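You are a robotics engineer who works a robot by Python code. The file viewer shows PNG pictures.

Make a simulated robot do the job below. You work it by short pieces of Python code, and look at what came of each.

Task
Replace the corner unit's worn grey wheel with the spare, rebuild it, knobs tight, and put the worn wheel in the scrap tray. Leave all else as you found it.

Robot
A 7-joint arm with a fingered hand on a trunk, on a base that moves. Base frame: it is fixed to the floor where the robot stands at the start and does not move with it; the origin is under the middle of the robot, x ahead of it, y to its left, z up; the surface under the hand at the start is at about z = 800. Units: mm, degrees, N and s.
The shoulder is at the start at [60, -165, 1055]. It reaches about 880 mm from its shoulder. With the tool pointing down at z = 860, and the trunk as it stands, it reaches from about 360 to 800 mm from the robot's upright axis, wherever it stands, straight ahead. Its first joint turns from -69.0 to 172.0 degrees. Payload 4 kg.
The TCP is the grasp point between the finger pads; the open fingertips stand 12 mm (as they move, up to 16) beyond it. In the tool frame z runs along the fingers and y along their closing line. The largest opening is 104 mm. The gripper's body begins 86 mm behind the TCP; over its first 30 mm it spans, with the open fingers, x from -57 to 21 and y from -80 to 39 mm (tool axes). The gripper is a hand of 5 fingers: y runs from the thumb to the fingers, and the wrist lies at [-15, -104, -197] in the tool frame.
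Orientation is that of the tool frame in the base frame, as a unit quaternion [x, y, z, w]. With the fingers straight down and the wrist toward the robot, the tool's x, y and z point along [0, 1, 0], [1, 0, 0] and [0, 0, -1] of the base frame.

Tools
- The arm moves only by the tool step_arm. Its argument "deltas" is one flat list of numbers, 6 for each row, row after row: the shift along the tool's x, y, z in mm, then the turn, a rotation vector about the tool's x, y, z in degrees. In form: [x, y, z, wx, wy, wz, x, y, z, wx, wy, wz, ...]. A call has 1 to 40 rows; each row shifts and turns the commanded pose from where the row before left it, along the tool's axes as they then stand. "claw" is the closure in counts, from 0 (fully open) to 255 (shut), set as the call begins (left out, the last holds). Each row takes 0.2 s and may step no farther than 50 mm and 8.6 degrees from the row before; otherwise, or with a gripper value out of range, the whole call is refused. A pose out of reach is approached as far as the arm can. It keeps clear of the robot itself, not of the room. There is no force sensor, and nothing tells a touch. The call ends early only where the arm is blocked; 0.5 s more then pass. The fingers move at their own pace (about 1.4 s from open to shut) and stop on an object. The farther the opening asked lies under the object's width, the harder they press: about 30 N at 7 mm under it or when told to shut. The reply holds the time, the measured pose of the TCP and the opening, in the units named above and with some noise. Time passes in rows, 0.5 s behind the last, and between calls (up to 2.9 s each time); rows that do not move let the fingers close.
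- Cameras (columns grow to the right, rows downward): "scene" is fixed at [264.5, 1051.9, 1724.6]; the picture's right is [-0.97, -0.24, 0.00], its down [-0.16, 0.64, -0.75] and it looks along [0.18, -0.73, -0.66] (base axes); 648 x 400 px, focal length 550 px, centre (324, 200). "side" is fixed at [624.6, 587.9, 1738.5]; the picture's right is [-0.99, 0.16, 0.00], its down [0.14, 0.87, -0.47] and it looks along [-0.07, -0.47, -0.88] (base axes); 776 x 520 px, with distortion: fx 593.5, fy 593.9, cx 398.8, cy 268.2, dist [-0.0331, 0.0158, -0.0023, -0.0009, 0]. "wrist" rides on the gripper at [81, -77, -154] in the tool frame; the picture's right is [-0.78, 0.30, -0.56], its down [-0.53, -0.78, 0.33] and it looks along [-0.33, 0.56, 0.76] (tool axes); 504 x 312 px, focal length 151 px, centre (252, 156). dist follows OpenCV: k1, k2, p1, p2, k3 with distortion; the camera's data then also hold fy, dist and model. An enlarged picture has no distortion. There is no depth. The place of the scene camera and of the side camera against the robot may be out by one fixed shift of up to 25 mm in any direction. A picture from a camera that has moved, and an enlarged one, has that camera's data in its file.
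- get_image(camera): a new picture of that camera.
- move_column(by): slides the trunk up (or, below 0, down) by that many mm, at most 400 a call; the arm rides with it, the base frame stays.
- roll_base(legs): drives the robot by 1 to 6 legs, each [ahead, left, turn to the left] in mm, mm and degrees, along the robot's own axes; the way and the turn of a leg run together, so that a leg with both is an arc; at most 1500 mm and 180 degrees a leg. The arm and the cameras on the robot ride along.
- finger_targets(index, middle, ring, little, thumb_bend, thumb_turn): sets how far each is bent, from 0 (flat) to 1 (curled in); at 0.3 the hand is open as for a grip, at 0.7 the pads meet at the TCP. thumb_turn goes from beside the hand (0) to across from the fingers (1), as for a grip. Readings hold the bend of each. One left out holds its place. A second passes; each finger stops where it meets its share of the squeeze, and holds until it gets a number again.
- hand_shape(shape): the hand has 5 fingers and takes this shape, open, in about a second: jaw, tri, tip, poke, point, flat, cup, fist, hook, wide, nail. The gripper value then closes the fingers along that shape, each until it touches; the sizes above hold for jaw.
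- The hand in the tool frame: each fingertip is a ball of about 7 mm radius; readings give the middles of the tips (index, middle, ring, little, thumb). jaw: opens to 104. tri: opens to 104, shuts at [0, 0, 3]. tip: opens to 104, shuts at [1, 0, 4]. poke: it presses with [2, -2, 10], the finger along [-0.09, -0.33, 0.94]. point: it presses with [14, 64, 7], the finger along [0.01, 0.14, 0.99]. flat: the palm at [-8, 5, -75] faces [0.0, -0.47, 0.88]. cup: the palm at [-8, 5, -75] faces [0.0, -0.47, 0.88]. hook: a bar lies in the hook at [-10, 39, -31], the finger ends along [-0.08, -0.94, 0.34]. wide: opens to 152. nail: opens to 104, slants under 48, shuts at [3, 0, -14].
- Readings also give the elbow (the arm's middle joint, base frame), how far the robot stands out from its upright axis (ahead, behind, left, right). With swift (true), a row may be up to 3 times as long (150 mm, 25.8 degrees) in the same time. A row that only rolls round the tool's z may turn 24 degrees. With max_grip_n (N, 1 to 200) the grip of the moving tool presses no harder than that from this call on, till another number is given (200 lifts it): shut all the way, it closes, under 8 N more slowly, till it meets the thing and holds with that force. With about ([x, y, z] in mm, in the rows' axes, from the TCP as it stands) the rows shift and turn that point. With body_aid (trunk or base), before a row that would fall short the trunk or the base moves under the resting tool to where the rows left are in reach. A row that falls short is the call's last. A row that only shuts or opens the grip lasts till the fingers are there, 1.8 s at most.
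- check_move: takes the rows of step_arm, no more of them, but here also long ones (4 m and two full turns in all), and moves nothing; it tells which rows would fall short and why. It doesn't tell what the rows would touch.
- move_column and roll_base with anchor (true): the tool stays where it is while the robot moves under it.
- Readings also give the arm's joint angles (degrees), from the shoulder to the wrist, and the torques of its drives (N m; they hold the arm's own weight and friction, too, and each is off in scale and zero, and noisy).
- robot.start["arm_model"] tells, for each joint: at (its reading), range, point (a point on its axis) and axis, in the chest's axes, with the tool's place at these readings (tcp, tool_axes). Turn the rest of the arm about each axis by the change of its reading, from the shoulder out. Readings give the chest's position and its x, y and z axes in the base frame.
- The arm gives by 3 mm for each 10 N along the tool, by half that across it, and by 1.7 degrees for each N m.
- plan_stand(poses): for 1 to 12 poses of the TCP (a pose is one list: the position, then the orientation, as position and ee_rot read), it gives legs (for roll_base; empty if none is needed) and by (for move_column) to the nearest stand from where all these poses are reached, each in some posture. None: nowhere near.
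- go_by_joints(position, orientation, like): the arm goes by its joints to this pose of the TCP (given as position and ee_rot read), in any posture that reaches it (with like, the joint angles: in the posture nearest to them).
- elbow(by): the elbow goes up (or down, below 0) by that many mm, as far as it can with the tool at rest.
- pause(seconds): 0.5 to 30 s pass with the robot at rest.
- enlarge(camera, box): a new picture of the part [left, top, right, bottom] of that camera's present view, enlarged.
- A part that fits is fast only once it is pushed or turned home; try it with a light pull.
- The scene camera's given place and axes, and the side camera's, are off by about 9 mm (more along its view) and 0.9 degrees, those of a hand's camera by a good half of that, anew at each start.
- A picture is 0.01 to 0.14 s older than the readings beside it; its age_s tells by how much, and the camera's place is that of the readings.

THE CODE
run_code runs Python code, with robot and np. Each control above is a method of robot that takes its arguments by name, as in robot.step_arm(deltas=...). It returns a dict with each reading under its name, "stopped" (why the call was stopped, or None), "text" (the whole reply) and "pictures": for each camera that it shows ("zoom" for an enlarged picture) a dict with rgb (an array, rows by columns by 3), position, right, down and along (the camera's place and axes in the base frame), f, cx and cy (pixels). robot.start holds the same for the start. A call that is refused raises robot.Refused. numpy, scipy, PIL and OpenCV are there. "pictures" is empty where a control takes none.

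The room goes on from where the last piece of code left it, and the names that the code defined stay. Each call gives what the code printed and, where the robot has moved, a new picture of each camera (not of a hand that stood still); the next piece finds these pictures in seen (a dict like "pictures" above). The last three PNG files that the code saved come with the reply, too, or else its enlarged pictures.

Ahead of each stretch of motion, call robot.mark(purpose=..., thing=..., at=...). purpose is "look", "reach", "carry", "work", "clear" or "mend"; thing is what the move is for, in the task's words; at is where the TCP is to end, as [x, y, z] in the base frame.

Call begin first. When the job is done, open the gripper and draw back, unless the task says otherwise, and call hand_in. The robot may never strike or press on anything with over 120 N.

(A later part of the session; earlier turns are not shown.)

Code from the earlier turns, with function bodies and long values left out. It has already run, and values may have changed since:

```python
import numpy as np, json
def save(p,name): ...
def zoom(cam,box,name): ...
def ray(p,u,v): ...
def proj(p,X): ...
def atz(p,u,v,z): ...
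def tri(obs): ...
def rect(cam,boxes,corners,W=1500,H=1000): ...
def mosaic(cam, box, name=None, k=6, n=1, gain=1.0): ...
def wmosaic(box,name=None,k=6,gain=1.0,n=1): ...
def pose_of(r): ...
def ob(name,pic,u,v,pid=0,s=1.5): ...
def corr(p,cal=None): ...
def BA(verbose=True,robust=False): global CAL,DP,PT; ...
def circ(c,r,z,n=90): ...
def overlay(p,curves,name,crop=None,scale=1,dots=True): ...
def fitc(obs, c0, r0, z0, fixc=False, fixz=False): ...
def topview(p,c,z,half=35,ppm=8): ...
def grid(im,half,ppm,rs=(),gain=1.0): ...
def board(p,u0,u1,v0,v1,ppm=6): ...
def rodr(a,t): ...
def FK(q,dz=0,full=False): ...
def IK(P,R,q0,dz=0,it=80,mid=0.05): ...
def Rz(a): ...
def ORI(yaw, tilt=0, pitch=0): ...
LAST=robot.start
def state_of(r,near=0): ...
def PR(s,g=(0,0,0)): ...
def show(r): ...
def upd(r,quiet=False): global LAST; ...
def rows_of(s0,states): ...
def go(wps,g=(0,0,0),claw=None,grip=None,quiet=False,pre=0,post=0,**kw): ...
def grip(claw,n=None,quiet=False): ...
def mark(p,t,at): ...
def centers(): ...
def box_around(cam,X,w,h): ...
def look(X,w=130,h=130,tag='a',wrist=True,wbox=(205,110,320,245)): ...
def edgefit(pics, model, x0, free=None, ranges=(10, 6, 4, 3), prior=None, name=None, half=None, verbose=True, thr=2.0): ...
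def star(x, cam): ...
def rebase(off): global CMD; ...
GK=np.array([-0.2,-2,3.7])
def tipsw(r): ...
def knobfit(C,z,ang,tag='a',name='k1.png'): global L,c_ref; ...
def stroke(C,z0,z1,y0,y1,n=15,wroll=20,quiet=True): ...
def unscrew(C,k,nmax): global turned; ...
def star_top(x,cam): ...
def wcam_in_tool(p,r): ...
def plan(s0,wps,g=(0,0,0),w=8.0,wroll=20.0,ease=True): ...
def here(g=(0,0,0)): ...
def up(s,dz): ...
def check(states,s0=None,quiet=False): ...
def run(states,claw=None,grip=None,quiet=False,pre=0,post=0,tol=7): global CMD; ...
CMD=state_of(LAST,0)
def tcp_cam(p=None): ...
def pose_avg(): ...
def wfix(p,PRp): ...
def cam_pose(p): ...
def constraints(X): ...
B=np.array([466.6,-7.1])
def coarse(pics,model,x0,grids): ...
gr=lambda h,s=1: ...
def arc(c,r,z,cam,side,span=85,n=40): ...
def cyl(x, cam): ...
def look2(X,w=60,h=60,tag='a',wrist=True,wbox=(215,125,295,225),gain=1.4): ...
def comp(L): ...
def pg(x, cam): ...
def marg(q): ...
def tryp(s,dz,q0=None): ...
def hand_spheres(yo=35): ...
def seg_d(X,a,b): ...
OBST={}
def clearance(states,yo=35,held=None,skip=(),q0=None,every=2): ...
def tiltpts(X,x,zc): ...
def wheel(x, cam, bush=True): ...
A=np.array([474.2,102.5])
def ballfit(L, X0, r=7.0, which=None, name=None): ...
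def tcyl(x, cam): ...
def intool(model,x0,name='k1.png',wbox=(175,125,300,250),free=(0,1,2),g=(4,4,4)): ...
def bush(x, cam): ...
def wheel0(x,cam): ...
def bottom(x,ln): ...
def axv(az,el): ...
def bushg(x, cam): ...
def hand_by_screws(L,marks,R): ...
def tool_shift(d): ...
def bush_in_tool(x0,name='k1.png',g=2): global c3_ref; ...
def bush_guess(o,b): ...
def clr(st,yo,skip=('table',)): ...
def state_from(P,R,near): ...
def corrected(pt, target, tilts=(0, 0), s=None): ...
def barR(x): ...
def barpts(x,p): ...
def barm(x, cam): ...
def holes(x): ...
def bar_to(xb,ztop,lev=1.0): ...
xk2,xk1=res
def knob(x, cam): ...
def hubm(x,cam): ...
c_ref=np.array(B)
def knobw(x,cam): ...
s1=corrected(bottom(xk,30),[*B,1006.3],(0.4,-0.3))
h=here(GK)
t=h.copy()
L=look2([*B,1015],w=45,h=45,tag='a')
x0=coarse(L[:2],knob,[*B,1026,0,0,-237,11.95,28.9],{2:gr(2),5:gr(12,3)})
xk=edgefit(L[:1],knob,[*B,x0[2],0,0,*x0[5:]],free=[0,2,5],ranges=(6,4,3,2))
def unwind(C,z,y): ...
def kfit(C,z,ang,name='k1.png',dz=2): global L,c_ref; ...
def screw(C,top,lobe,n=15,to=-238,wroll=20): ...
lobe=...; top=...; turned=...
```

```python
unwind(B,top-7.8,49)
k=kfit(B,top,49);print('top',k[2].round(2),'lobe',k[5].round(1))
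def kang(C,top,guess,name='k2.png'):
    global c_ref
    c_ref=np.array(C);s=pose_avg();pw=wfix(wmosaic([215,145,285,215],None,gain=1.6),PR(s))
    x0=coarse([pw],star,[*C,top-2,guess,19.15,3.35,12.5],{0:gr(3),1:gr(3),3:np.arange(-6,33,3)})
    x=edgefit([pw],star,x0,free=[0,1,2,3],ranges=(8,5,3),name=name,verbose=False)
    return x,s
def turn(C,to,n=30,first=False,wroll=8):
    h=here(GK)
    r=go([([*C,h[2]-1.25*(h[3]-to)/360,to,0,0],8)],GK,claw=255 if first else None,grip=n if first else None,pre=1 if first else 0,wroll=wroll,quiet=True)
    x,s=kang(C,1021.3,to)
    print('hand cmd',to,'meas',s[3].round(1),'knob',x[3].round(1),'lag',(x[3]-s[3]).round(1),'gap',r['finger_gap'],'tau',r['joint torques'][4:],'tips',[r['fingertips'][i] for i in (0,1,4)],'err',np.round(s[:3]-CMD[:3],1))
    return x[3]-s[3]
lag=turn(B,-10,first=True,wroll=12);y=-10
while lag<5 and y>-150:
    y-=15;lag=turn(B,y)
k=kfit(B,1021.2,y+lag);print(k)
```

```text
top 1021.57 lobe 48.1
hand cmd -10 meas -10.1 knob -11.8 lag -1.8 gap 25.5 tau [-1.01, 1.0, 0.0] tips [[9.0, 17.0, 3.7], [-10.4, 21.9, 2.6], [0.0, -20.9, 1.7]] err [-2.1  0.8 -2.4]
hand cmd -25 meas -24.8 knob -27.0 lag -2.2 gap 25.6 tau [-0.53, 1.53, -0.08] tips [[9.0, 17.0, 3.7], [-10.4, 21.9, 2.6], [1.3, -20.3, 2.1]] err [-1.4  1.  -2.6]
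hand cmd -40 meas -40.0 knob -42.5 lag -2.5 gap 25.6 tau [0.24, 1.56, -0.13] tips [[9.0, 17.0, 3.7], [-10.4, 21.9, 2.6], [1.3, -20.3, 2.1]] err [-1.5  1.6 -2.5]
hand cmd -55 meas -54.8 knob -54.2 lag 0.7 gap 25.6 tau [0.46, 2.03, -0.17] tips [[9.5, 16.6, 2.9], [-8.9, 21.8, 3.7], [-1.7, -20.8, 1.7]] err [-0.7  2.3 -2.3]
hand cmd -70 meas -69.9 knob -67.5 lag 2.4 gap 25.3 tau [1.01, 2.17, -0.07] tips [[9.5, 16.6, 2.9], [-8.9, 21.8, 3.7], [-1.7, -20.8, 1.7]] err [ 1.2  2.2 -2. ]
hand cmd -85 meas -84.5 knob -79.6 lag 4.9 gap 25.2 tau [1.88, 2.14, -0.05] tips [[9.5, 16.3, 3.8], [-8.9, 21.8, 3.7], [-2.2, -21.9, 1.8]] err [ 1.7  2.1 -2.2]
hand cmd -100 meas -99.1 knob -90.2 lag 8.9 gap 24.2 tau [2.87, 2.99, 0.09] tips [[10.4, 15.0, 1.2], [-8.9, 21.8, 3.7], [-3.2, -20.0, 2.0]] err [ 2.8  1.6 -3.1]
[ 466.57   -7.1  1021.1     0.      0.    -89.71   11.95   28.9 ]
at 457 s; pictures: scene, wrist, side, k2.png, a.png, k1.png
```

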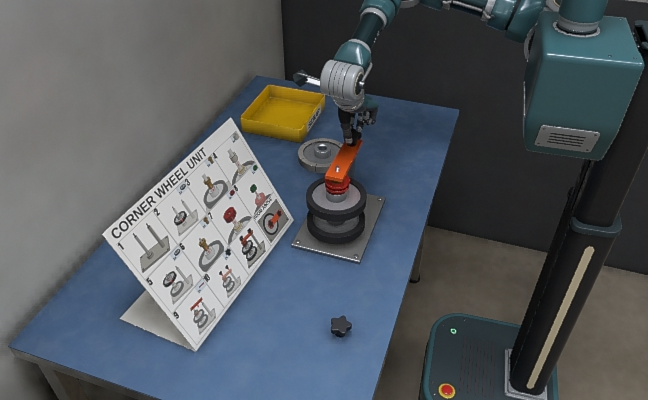

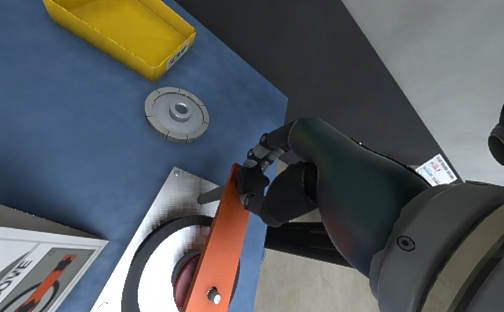

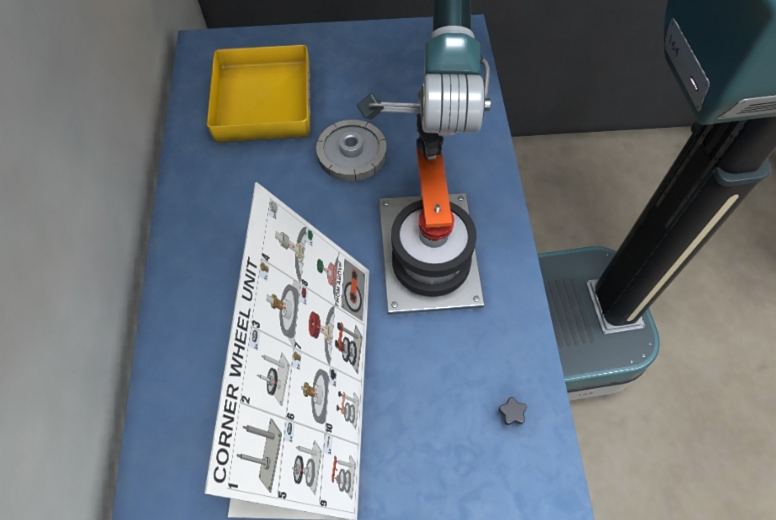

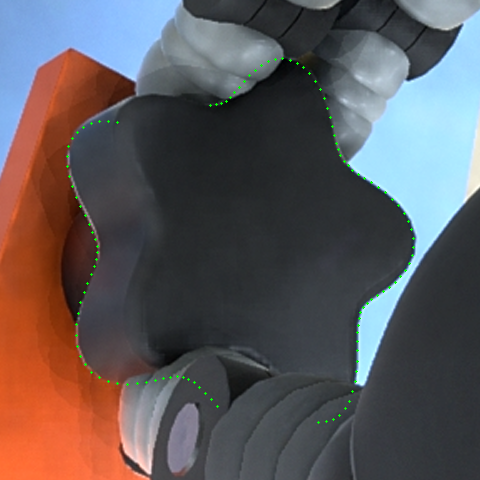

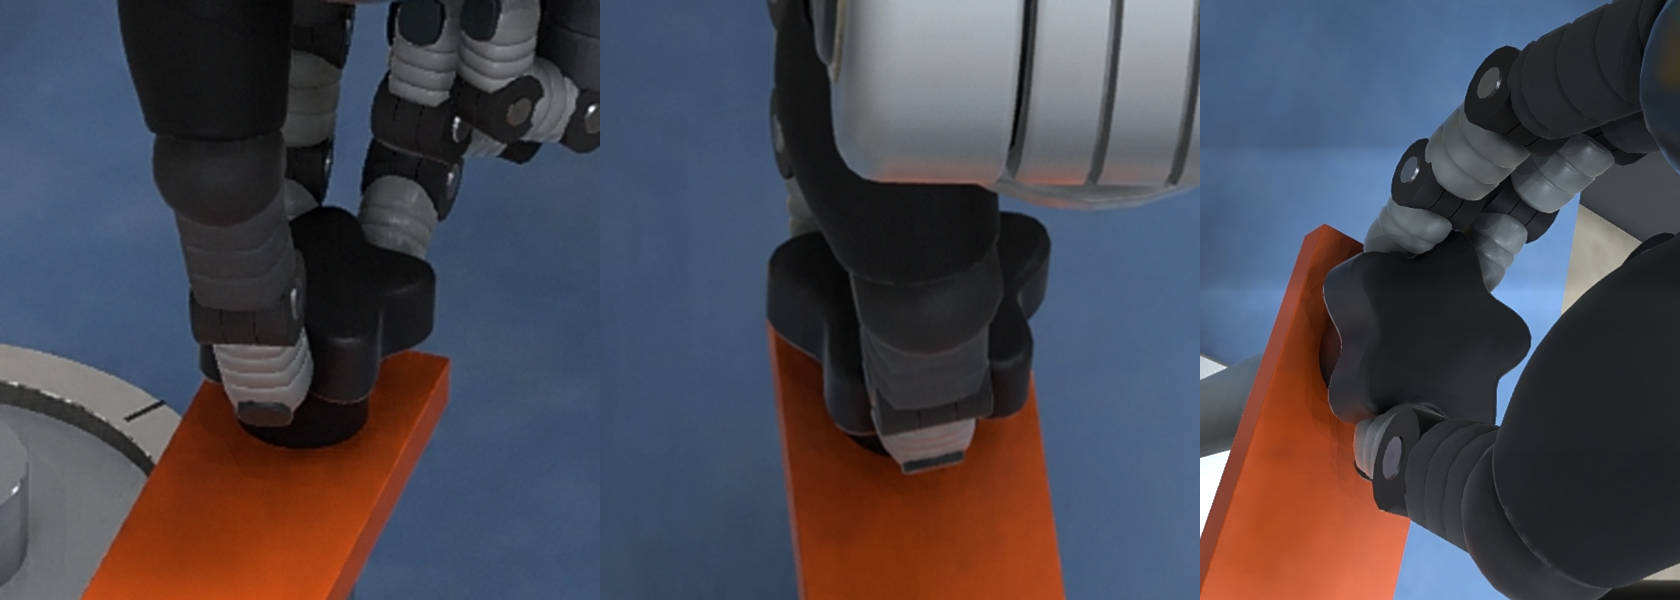

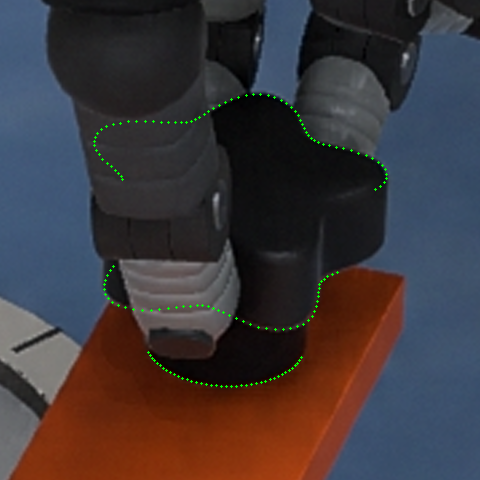

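```python
Cc=np.array(B)+[1.0,0.6]
prev=y+lag
for i in range(4):
    y-=9;lag=turn(Cc,y);adv=prev-(y+lag);prev=y+lag
    if adv<3 or lag>20: break
k=kfit(B,1021.0,y+lag);print(k)
print(edgefit(L[:1],star,[*B,1021,k[5],19.15,3.35,12.5],free=[0,2,3],ranges=(5,3,2),verbose=False))
```

```text
hand cmd -109 meas -108.1 knob -99.0 lag 9.1 gap 19.0 tau [3.14, 1.62, 0.06] tips [[9.0, 14.4, 2.2], [-12.6, 17.3, 3.6], [-4.0, -20.9, 2.1]] err [ 3.5  0.1 -1.2]
hand cmd -118 meas -116.6 knob -102.7 lag 14.0 gap 16.0 tau [2.43, 1.72, 0.31] tips [[10.9, 13.4, 3.5], [-12.6, 17.3, 3.6], [-4.3, -20.2, 2.4]] err [ 2.4  1.7 -1.2]
hand cmd -127 meas -125.8 knob -105.9 lag 19.9 gap 12.3 tau [1.51, 2.16, 0.58] tips [[14.1, 11.4, 3.8], [-5.0, 15.9, 4.4], [-2.4, -19.3, 1.4]] err [-0.   1.7 -2. ]
hand cmd -136 meas -134.7 knob -111.3 lag 23.4 gap 10.5 tau [3.12, 1.65, 0.29] tips [[12.5, 10.5, 4.3], [-9.0, 14.8, 4.1], [-8.6, -17.9, 1.9]] err [ 2.9 -2.  -1.8]
[ 466.55   -7.1  1021.      0.      0.   -111.68   11.95   28.9 ]
[ 466.52   -7.1  1020.93 -111.61   19.15    3.35   12.5 ]
at 461 s; pictures: scene, wrist, side, k2.png, a.png, k1.png
```

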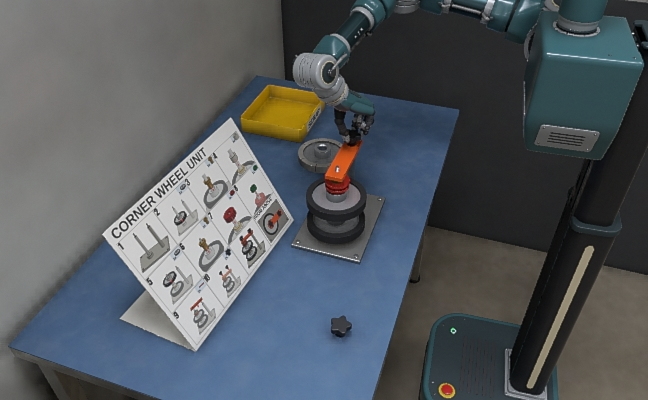

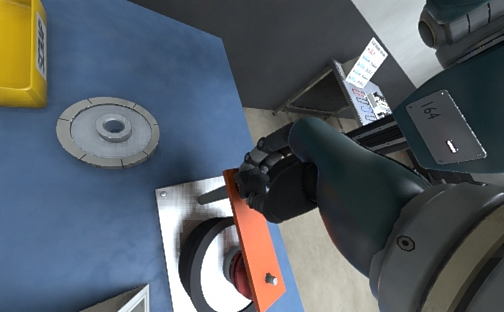

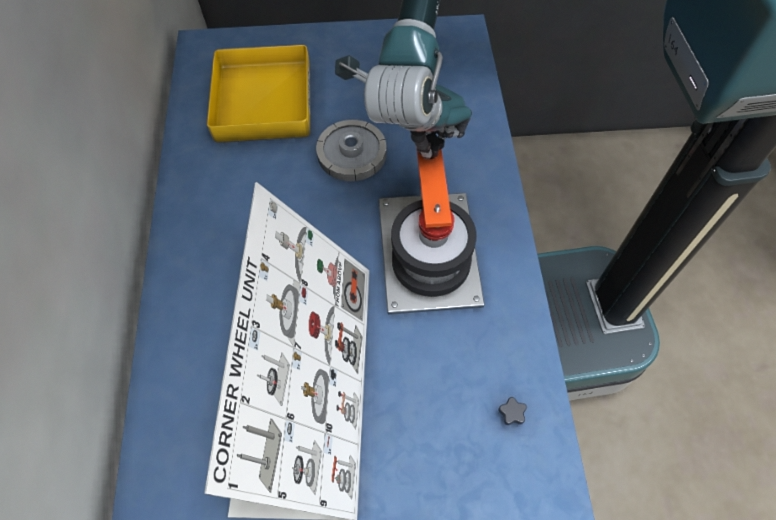

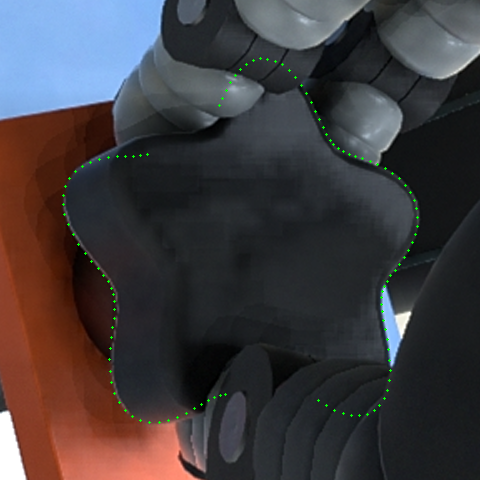

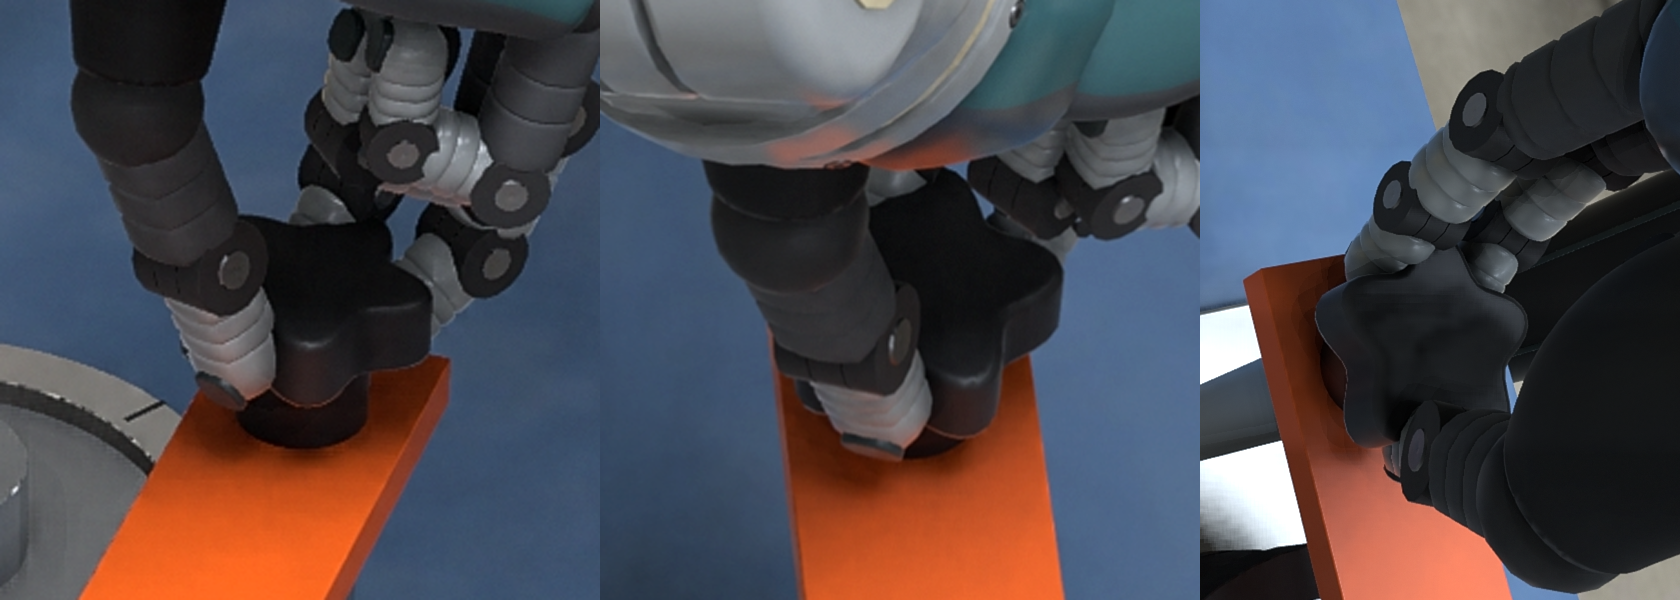

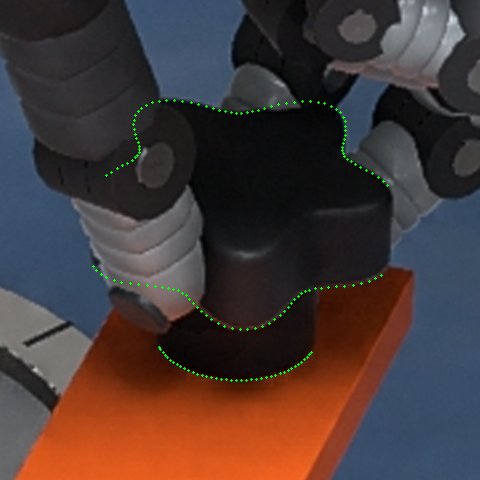

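```python
h=here(GK);print(h)
K1=xk1[:2];tg=K1+[-0.8,-1.0]
OBST['knobB']=(B[0],B[1],23,1021.5)
wps=[([h[0],h[1],1052,-112,0,0],14,20),([440,190,1046,30,0,0],40,50),([*tg,940,49,0,0],40,60),([*tg,850,49,0,0],20)]
st=plan(CMD,wps,GK,wroll=8.4);print(len(st))
c=clr(st,37)
if check(st) and min(v[0] for k,v in c.items())>2:
    mark('clear','knob',[h[0],h[1],1052])
    grip(110)
    k=kfit(B,1021.0,-111,name=None);print('after release',k)
    mark('reach','knob',[*tg,828])
    run(st)
    c_ref=K1
    x,s=intool(star,[*K1,831.5,49,19.15,3.35,12.5],free=(0,1,3),g=(4,4,0));gp=s[:3]+ORI(*s[3:])@np.array(GK)
    print(x,s,'gp',gp,x[:3]-gp)
    L=look2([*K1,840],w=50,h=50,tag='a')
```

```text
[ 467.6   -6.5 1013.1 -136.     0.     0. ]
31
{'post': (28.6, 0, 14), 'shaft': (36.8, 14, 24), 'knobB': (6.1, 0, 14)} joint margin 0
check: every row is in reach
t 462.6 meas [ 465.6    -7.4  1015.8  -136.05   -0.09    0.21] err [-0.7   0.63 -1.   -0.05 -0.09  0.21] gap 61.0 stopped None
   q [99.7, 9.7, -110.5, 81.9, -62.4, 106.6, 24.5] tau [19.81, 0.97, 7.43, -1.84, 0.38, 0.75, -0.13] chest z 1253.6
   tips [[8.3, 36.6, 4.5], [-8.5, 37.3, 4.1], [-24.4, -6.6, -55.9], [-37.3, -8.1, -61.7], [-0.5, -37.4, 2.2]] bend [0.47, 0.47, 0.95, 0.97, 0.46, 0.99]
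after release [ 466.66   -7.1  1021.21    0.      0.   -110.58   11.95   28.9 ]
t 470.0 meas [394.3  385.9  851.2   48.67   0.12  -0.32] err [-0.64 -0.09 -2.5  -0.33  0.12 -0.32] gap 60.7 stopped None
   q [58.4, -21.5, -96.3, 66.7, -148.2, 58.2, -127.5] tau [15.15, -7.16, 7.46, 2.79, -0.41, -0.29, -0.06] chest z 1255.2
   tips [[8.3, 36.6, 4.5], [-8.5, 37.3, 4.1], [-25.1, -6.9, -54.5], [-37.3, -8.1, -61.7], [-0.5, -37.4, 2.2]] bend [0.47, 0.47, 0.95, 0.96, 0.46, 0.99]
[395.08 386.68 831.5   48.9   19.15   3.35  12.5 ] [393.84 386.61 850.75  48.63   0.13  -0.35] gp [392.67 385.   847.04] [  2.41   1.69 -15.54]
at 470 s; pictures: scene, wrist, side, k1.png, a.png
```

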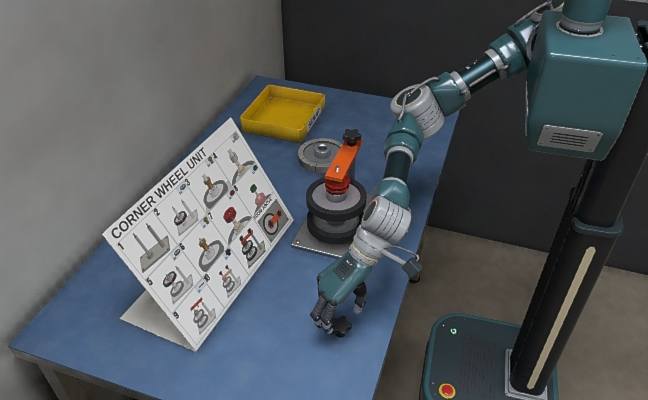

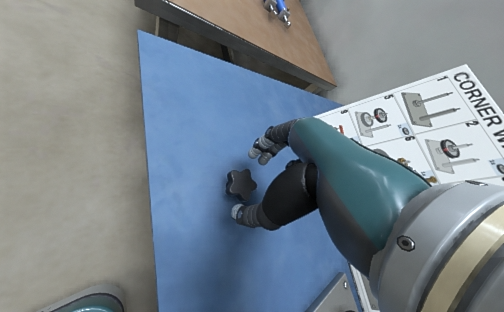

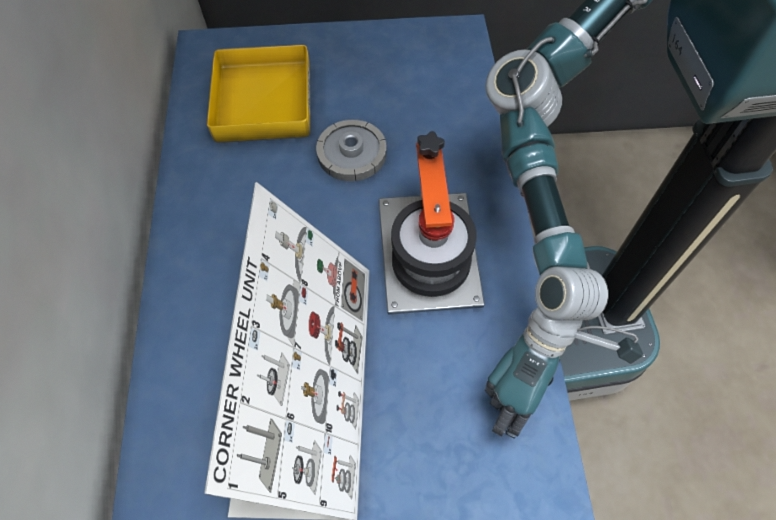

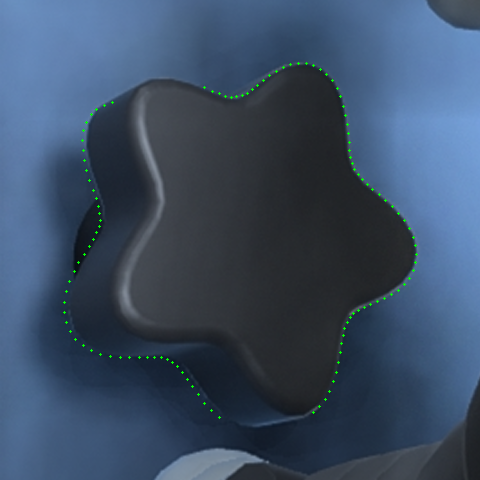

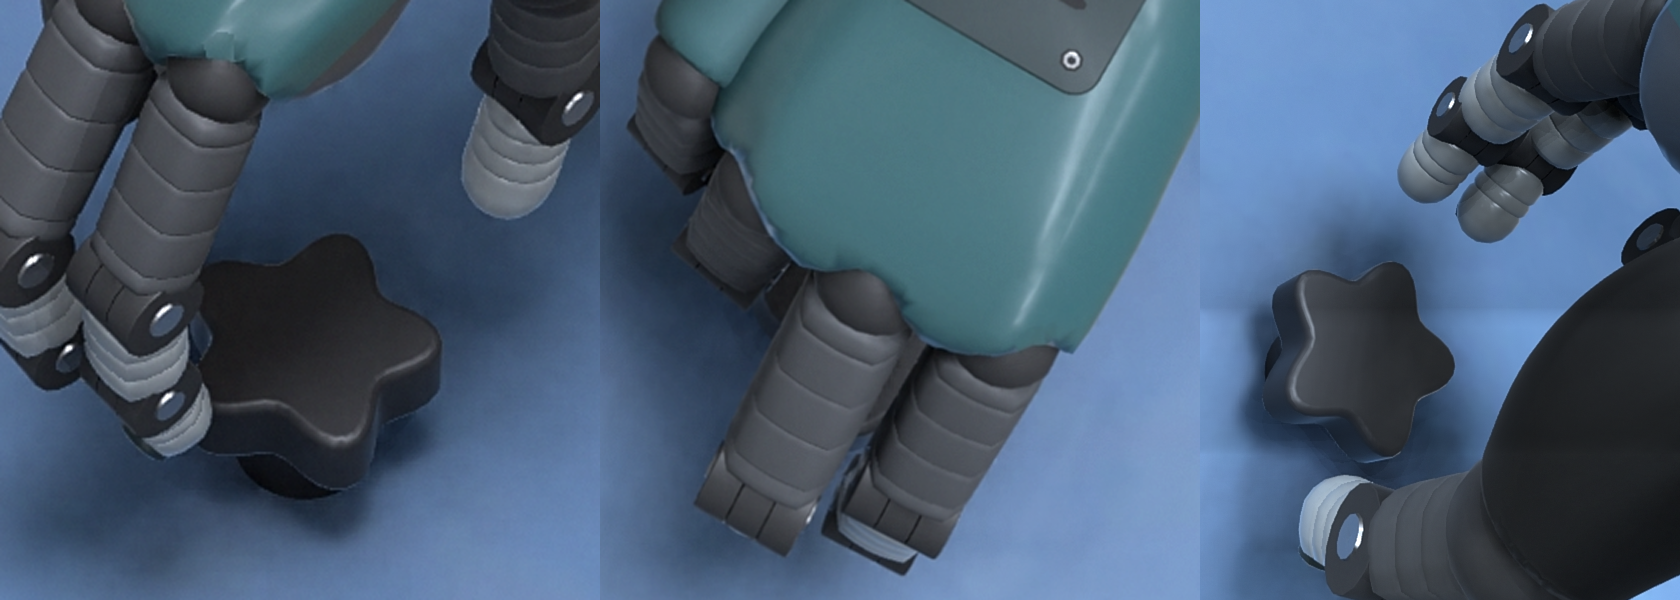

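```python
x,s=intool(star,[*K1,829,49,19.15,3.35,12.5],free=(0,1,2,3));gp=s[:3]+ORI(*s[3:])@np.array(GK)
d=x[:3]-gp;print(d)
h=here(GK);t=h.copy();t[:3]+=d+[-1.6,-0.2,-4.2];t[3]=49.3;print(t-h)
go([(up(t,11),10,6),(t,7)],GK,quiet=True)
grip(255,15)
x,s=intool(star,[*K1,829,49,19.15,3.35,12.5],free=(0,1,2,3),g=(3,3,2));gp=s[:3]+ORI(*s[3:])@np.array(GK)
print(x,s,'gp',gp,x[:3]-gp,tipsw(LAST))
L=look2([*K1,830],w=50,h=50,tag='a')
```

```text
[  4.66   1.93 -18.68]
[  3.06   1.73 -22.88   0.3    0.     0.  ]
t 473.4 meas [397.6  387.6  830.1   49.04  -0.03  -0.25] err [-0.39 -0.12 -0.72 -0.26 -0.03 -0.25] gap 30.4 stopped None
   q [56.9, -22.4, -97.7, 62.3, -148.3, 54.5, -128.7] tau [14.47, -8.2, 7.48, 3.09, -0.4, -0.45, -0.08] chest z 1255.2
   tips [[9.7, 22.1, 3.6], [-9.1, 21.1, 3.4], [-24.5, -6.9, -59.6], [-35.0, -6.5, -65.9], [0.6, -24.0, 3.3]] bend [0.59, 0.59, 0.98, 0.99, 0.58, 1.0]
[397.32 386.95 828.44  48.93  19.15   3.35  12.5 ] [397.38 387.94 829.49  49.06   0.02  -0.23] gp [396.23 386.31 825.78] [1.09 0.64 2.66] [[404.78 410.66 826.59]
 [418.32 397.58 826.8 ]
 [381.42 369.88 826.69]]
at 473 s; pictures: scene, wrist, side, k1.png, a.png
```

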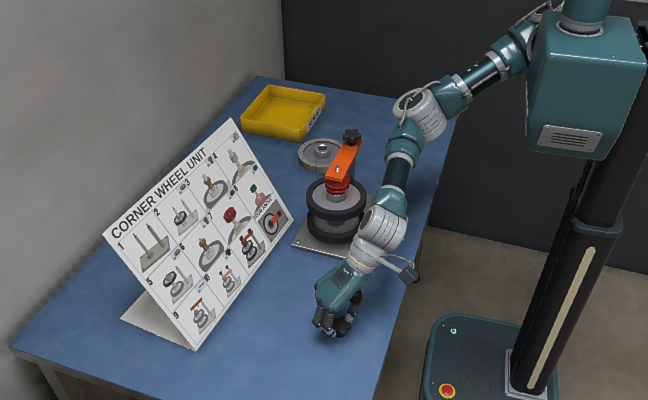

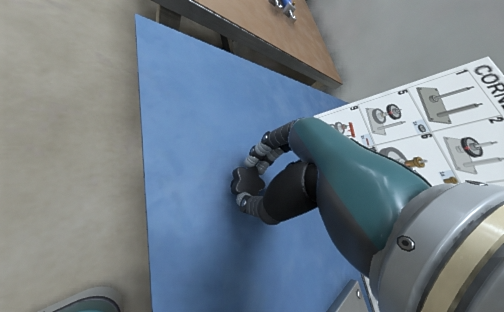

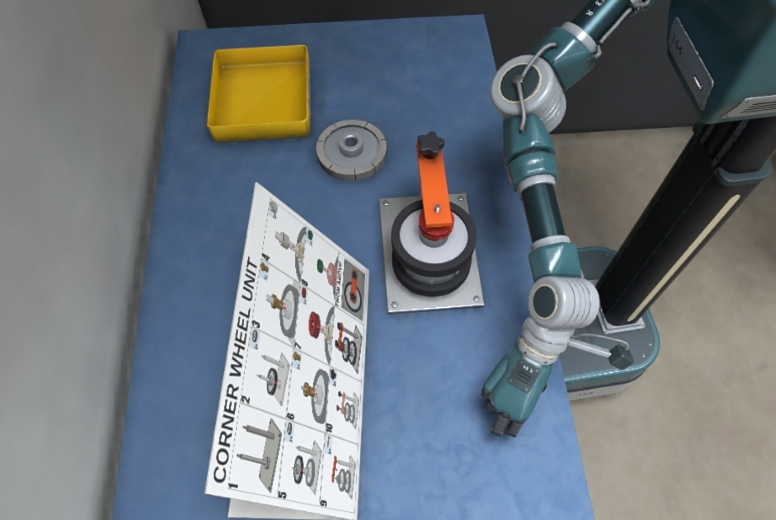

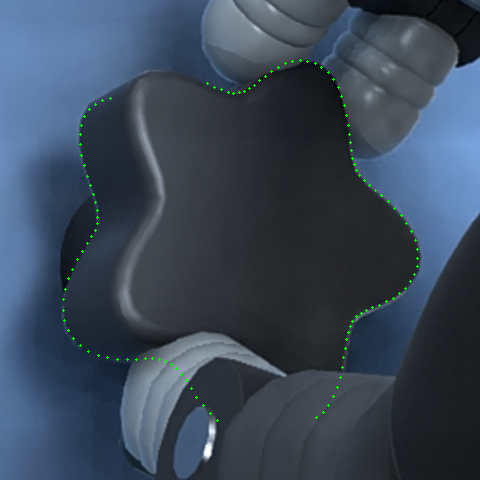

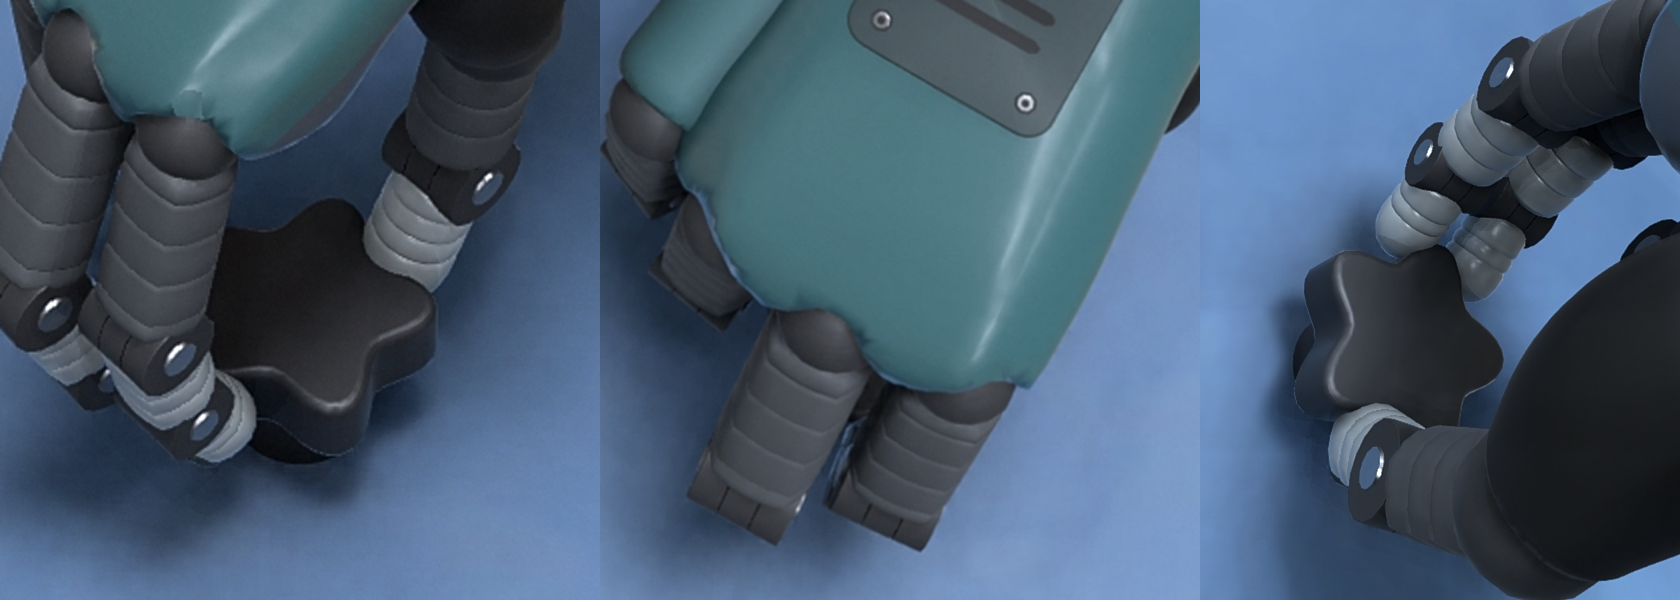

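```python
h=here(GK);tg=np.array(A)+[0.3,-0.8]
wps=[(up(h,80),22,40),([425,280,1050,45,0,0],38,50),([455,180,1056,22,0,0],32,40),([*tg,1054,-20,0,0],28,14),([*tg,1034,-20,0,0],8)]
st=plan(CMD,wps,GK,wroll=8.4);print(len(st));c=clr(st,24)
mark('carry','knob',[*A,1023])
run(st)
c_ref=np.array(A)
L=look2([*A,1020],w=45,h=45,tag='a')
x0=coarse(L[:2],knob,[*A,1040,0,0,-20,11.95,28.9],{0:gr(4),1:gr(4),2:gr(4)})
xk=edgefit(L[:2],knob,x0,free=[0,1,2,3,4,5],ranges=(6,4,3,2),name='k1.png');print(bottom(xk,30),A)
```

```text
20
{'shaft': (28.9, 19, 14)} joint margin 0
t 478.4 meas [ 475.2   101.   1036.    -20.36    0.29    0.22] err [-1.25 -0.2  -1.7  -0.36  0.29  0.22] gap 30.1 stopped None
   q [87.9, 8.6, -91.5, 107.6, -125.8, 106.0, -65.2] tau [17.14, -0.99, 7.86, -0.24, -0.64, 0.27, 0.01] chest z 1254.9
   tips [[8.9, 20.4, 4.1], [-9.1, 21.1, 3.4], [-25.6, -5.0, -65.2], [-37.2, -4.9, -69.6], [0.6, -23.8, 2.8]] bend [0.59, 0.6, 1.0, 1.0, 0.58, 1.0]
fit [ 472.13  102.14 1037.58    1.22    0.34  -20.27   11.95   28.9 ] med res 0.24
[ 471.96  102.78 1007.59] [474.2 102.5]
at 478 s; pictures: scene, wrist, side, a.png, k1.png
```

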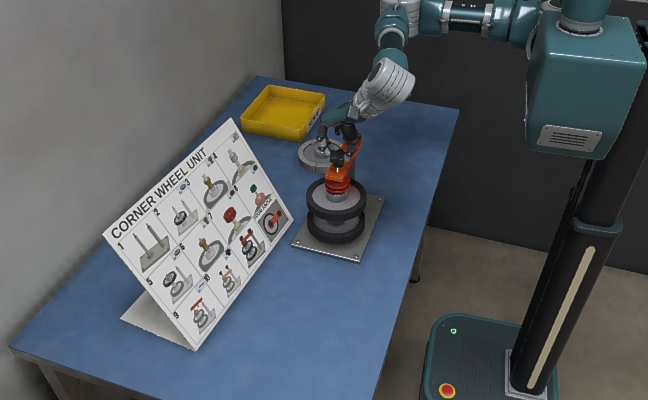

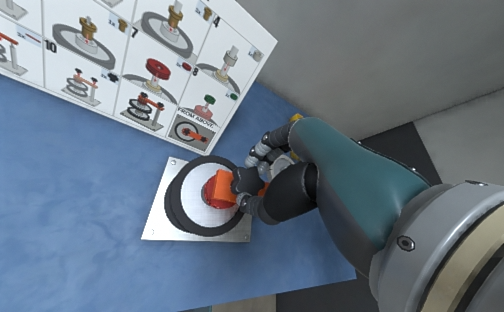

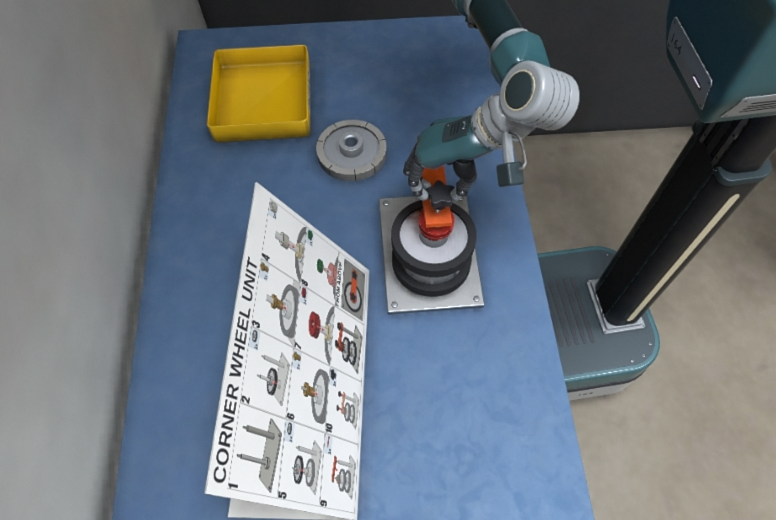

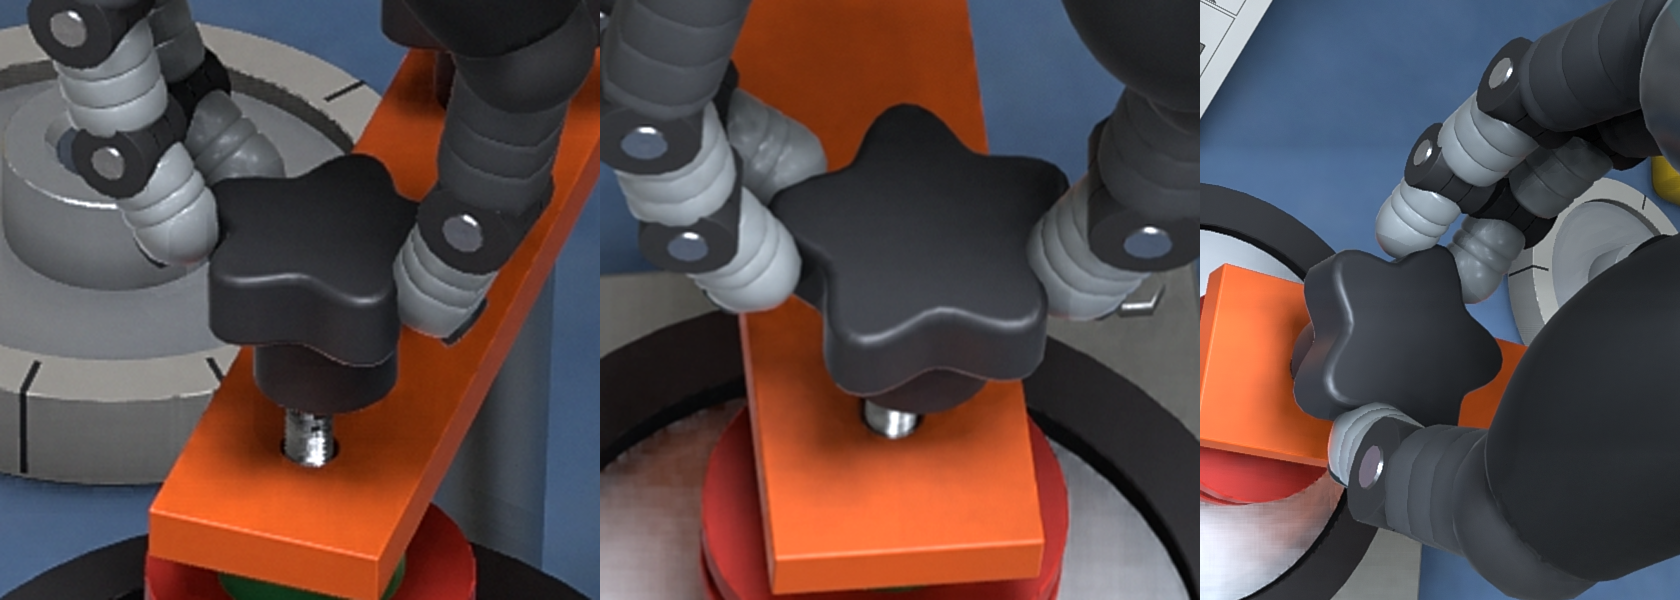

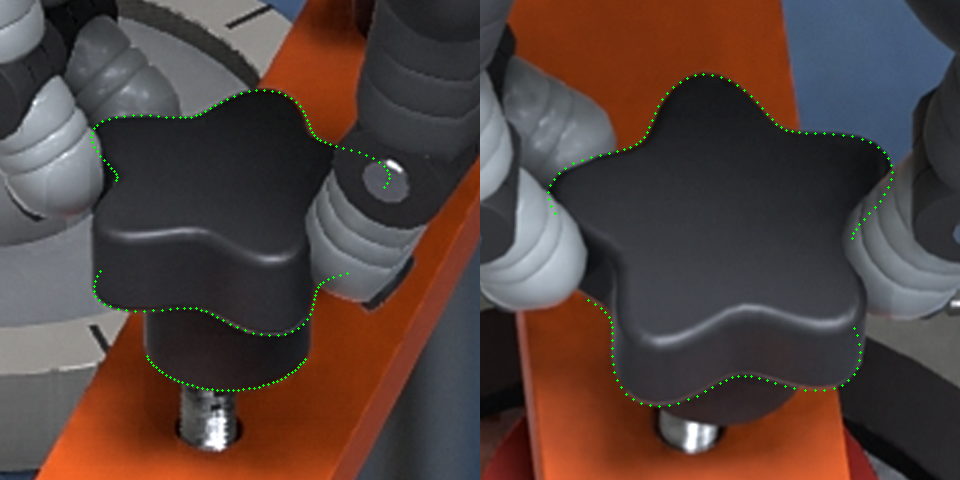

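```python
s1=corrected(bottom(xk,30),[A[0]-0.3,A[1],1007.2],(1.0,0.2))
go([(s1,1.5)],w=2,quiet=True)
L=look2([*A,1020],w=45,h=45,tag='a')
x0=coarse(L[:2],knob,[*A,1037,0,0,-20,11.95,28.9],{0:gr(2),1:gr(2),2:gr(2)})
xk=edgefit(L[:2],knob,x0,free=[0,1,2,3,4,5],ranges=(6,4,3,2),name='k1.png');pb=bottom(xk,30);print(pb,A)
if np.hypot(*(pb[:2]-A))<1.3 and pb[2]>1005:
    s1=corrected(pb,[*A,1006.0],(0,0))
    go([(s1,1.5,0),(up(s1,-11.0),2.5)])
    L=look2([*A,1015],w=45,h=45,tag='a')
    x0=coarse(L[:2],knob,[*A,1027,0,0,-20,11.95,28.9],{0:gr(2),1:gr(2),2:gr(8)})
    xk=edgefit(L[:2],knob,x0,free=[0,1,2,3,4,5],ranges=(6,4,3,2),name='k1.png');print(bottom(xk,30),A)
```

```text
fit [ 474.25  103.42 1037.18    0.46    0.17  -20.25   11.95   28.9 ] med res 0.11
[ 474.16  103.66 1007.18] [474.2 102.5]
t 481.4 meas [ 477.9    99.6  1025.8   -20.11   -0.42   -0.4 ] err [-0.43 -0.69  0.63 -0.11  0.45  0.13] gap 28.7 stopped None
   q [87.3, 8.3, -93.0, 106.9, -126.9, 105.4, -65.2] tau [16.23, 0.0, 7.04, -0.32, -0.08, 0.76, -0.21] chest z 1255.1
   tips [[10.0, 20.1, 3.7], [-9.2, 20.1, 2.7], [-25.2, -4.5, -65.3], [-37.2, -4.9, -69.6], [1.3, -23.8, 2.0]] bend [0.6, 0.61, 1.0, 1.0, 0.58, 1.0]
fit [ 474.16  102.48 1026.35   -0.11   -1.01  -19.33   11.95   28.9 ] med res 0.44
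[474.68 102.43 996.35] [474.2 102.5]
at 481 s; pictures: scene, wrist, side, a.png, k1.png
```

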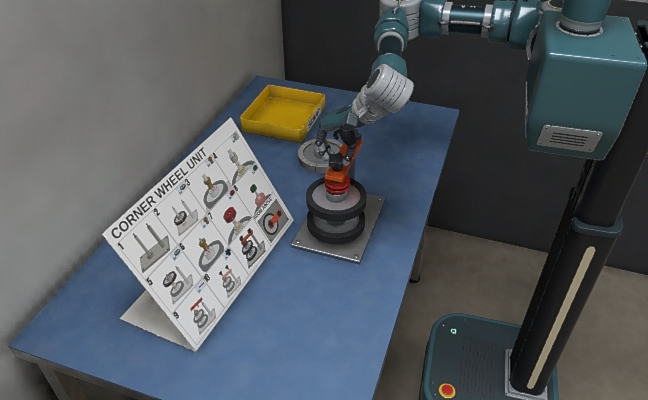

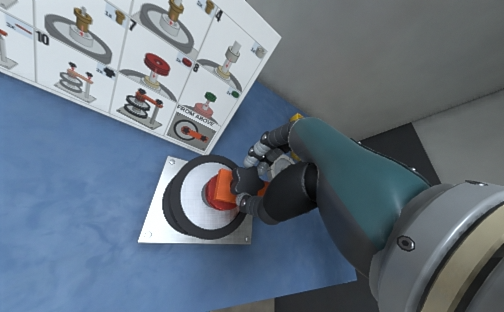

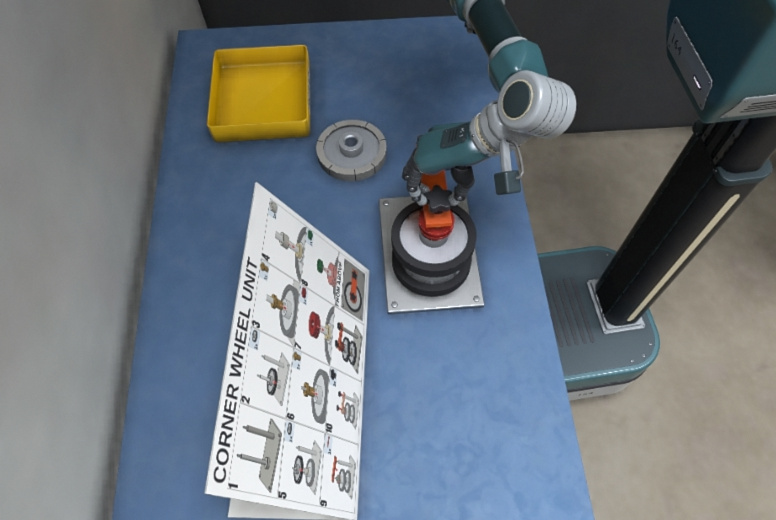

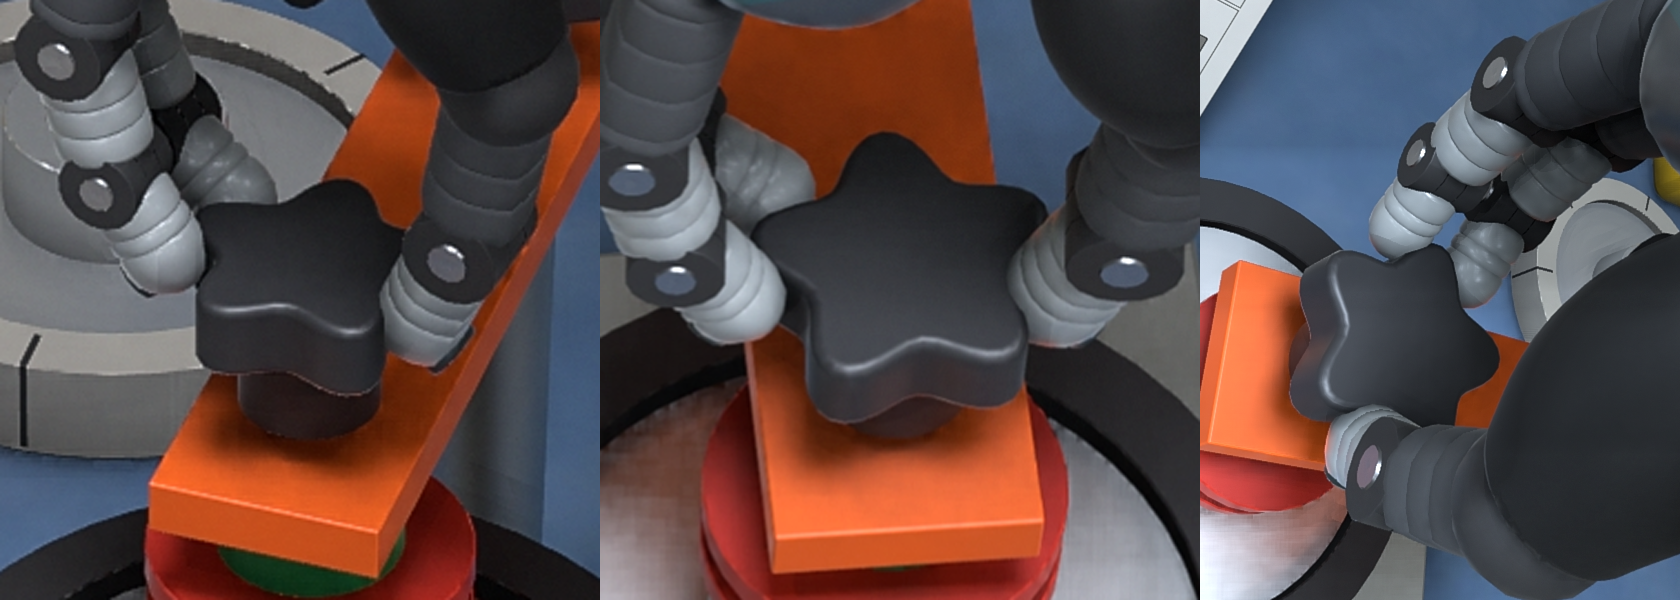

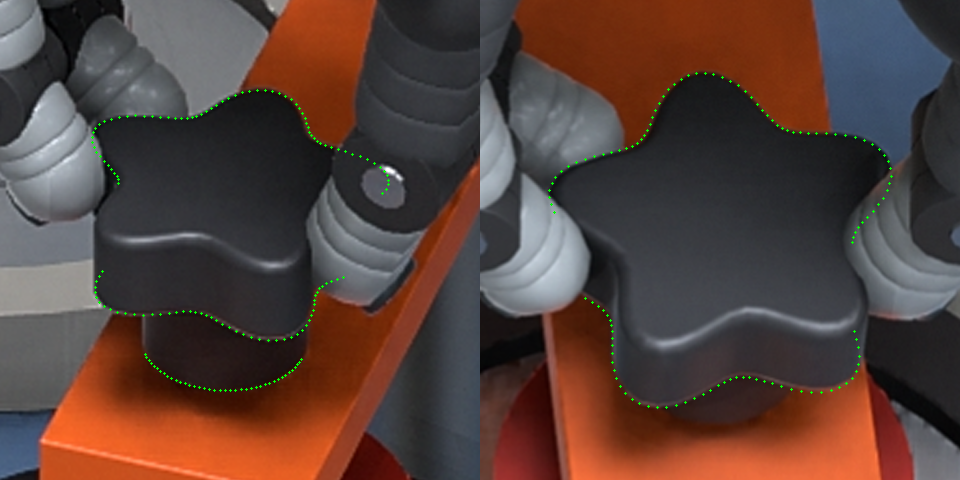

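```python
h=here(GK);print(h)
t=h.copy();t[:2]=A;t[2]-=1.5;t[3]=-238;t[4:6]*=0.5
st=plan(CMD,[(t,8)],GK,w=8.4);clr(st,24)
mark('work','knob',[*A,1020])
run(st)
turned=217;top=1025.55;lobe=51
for i in range(4):
    unwind(A,top-7.6,lobe)
    k=kfit(A,top,lobe);print('turned',turned,'top',k[2].round(2),'lobe',k[5].round(1),'x',k[0].round(1))
    if abs(k[2]-top)>0.6 or abs(k[5]-lobe)>8: break
    screw(A,k[2],lobe)
    turned+=288;top=k[2]-1.0;lobe=50
```

```text
[ 476.39  100.72 1021.46  -20.     -0.87   -0.53]
{'shaft': (17.5, 1, 14), 'knobB': (41.1, 11, 21)} joint margin 8
t 487.3 meas [ 473.1   105.3  1025.   -238.21   -0.55   -0.68] err [ 0.14  1.24  1.33 -0.21 -0.11 -0.41] gap 27.8 stopped None
   q [93.2, 19.1, -100.4, 85.2, -51.5, 62.2, 112.0] tau [17.75, 0.56, 6.17, 0.53, 0.48, 0.79, 0.11] chest z 1256.1
   tips [[8.4, 19.8, 4.0], [-9.4, 18.6, 3.2], [-25.2, -4.5, -65.3], [-37.2, -4.9, -69.6], [-1.7, -24.6, 2.6]] bend [0.6, 0.61, 1.0, 1.0, 0.58, 1.0]
turned 217 top 1025.63 lobe 52.8 x 474.4
  end: yaw err -0.2 pos err [-0.8 -0.7 -3.7] gap 28.2 tau [1.66, 0.34, 0.18]
turned 505 top 1024.64 lobe 54.7 x 474.4
  end: yaw err -0.3 pos err [ 0.  -1.5 -3.8] gap 29.6 tau [1.71, 1.09, 0.17]
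turned 793 top 1023.67 lobe 57.2 x 474.4
  end: yaw err -0.2 pos err [-0.2 -0.6 -2.3] gap 29.6 tau [1.43, 0.34, 0.03]
turned 1081 top 1022.67 lobe 54.7 x 474.4
  end: yaw err 0.0 pos err [ 0.1 -2.8 -3.1] gap 29.0 tau [1.87, 0.43, 0.17]
at 527 s; pictures: scene, wrist, side, a.png, k1.png
```

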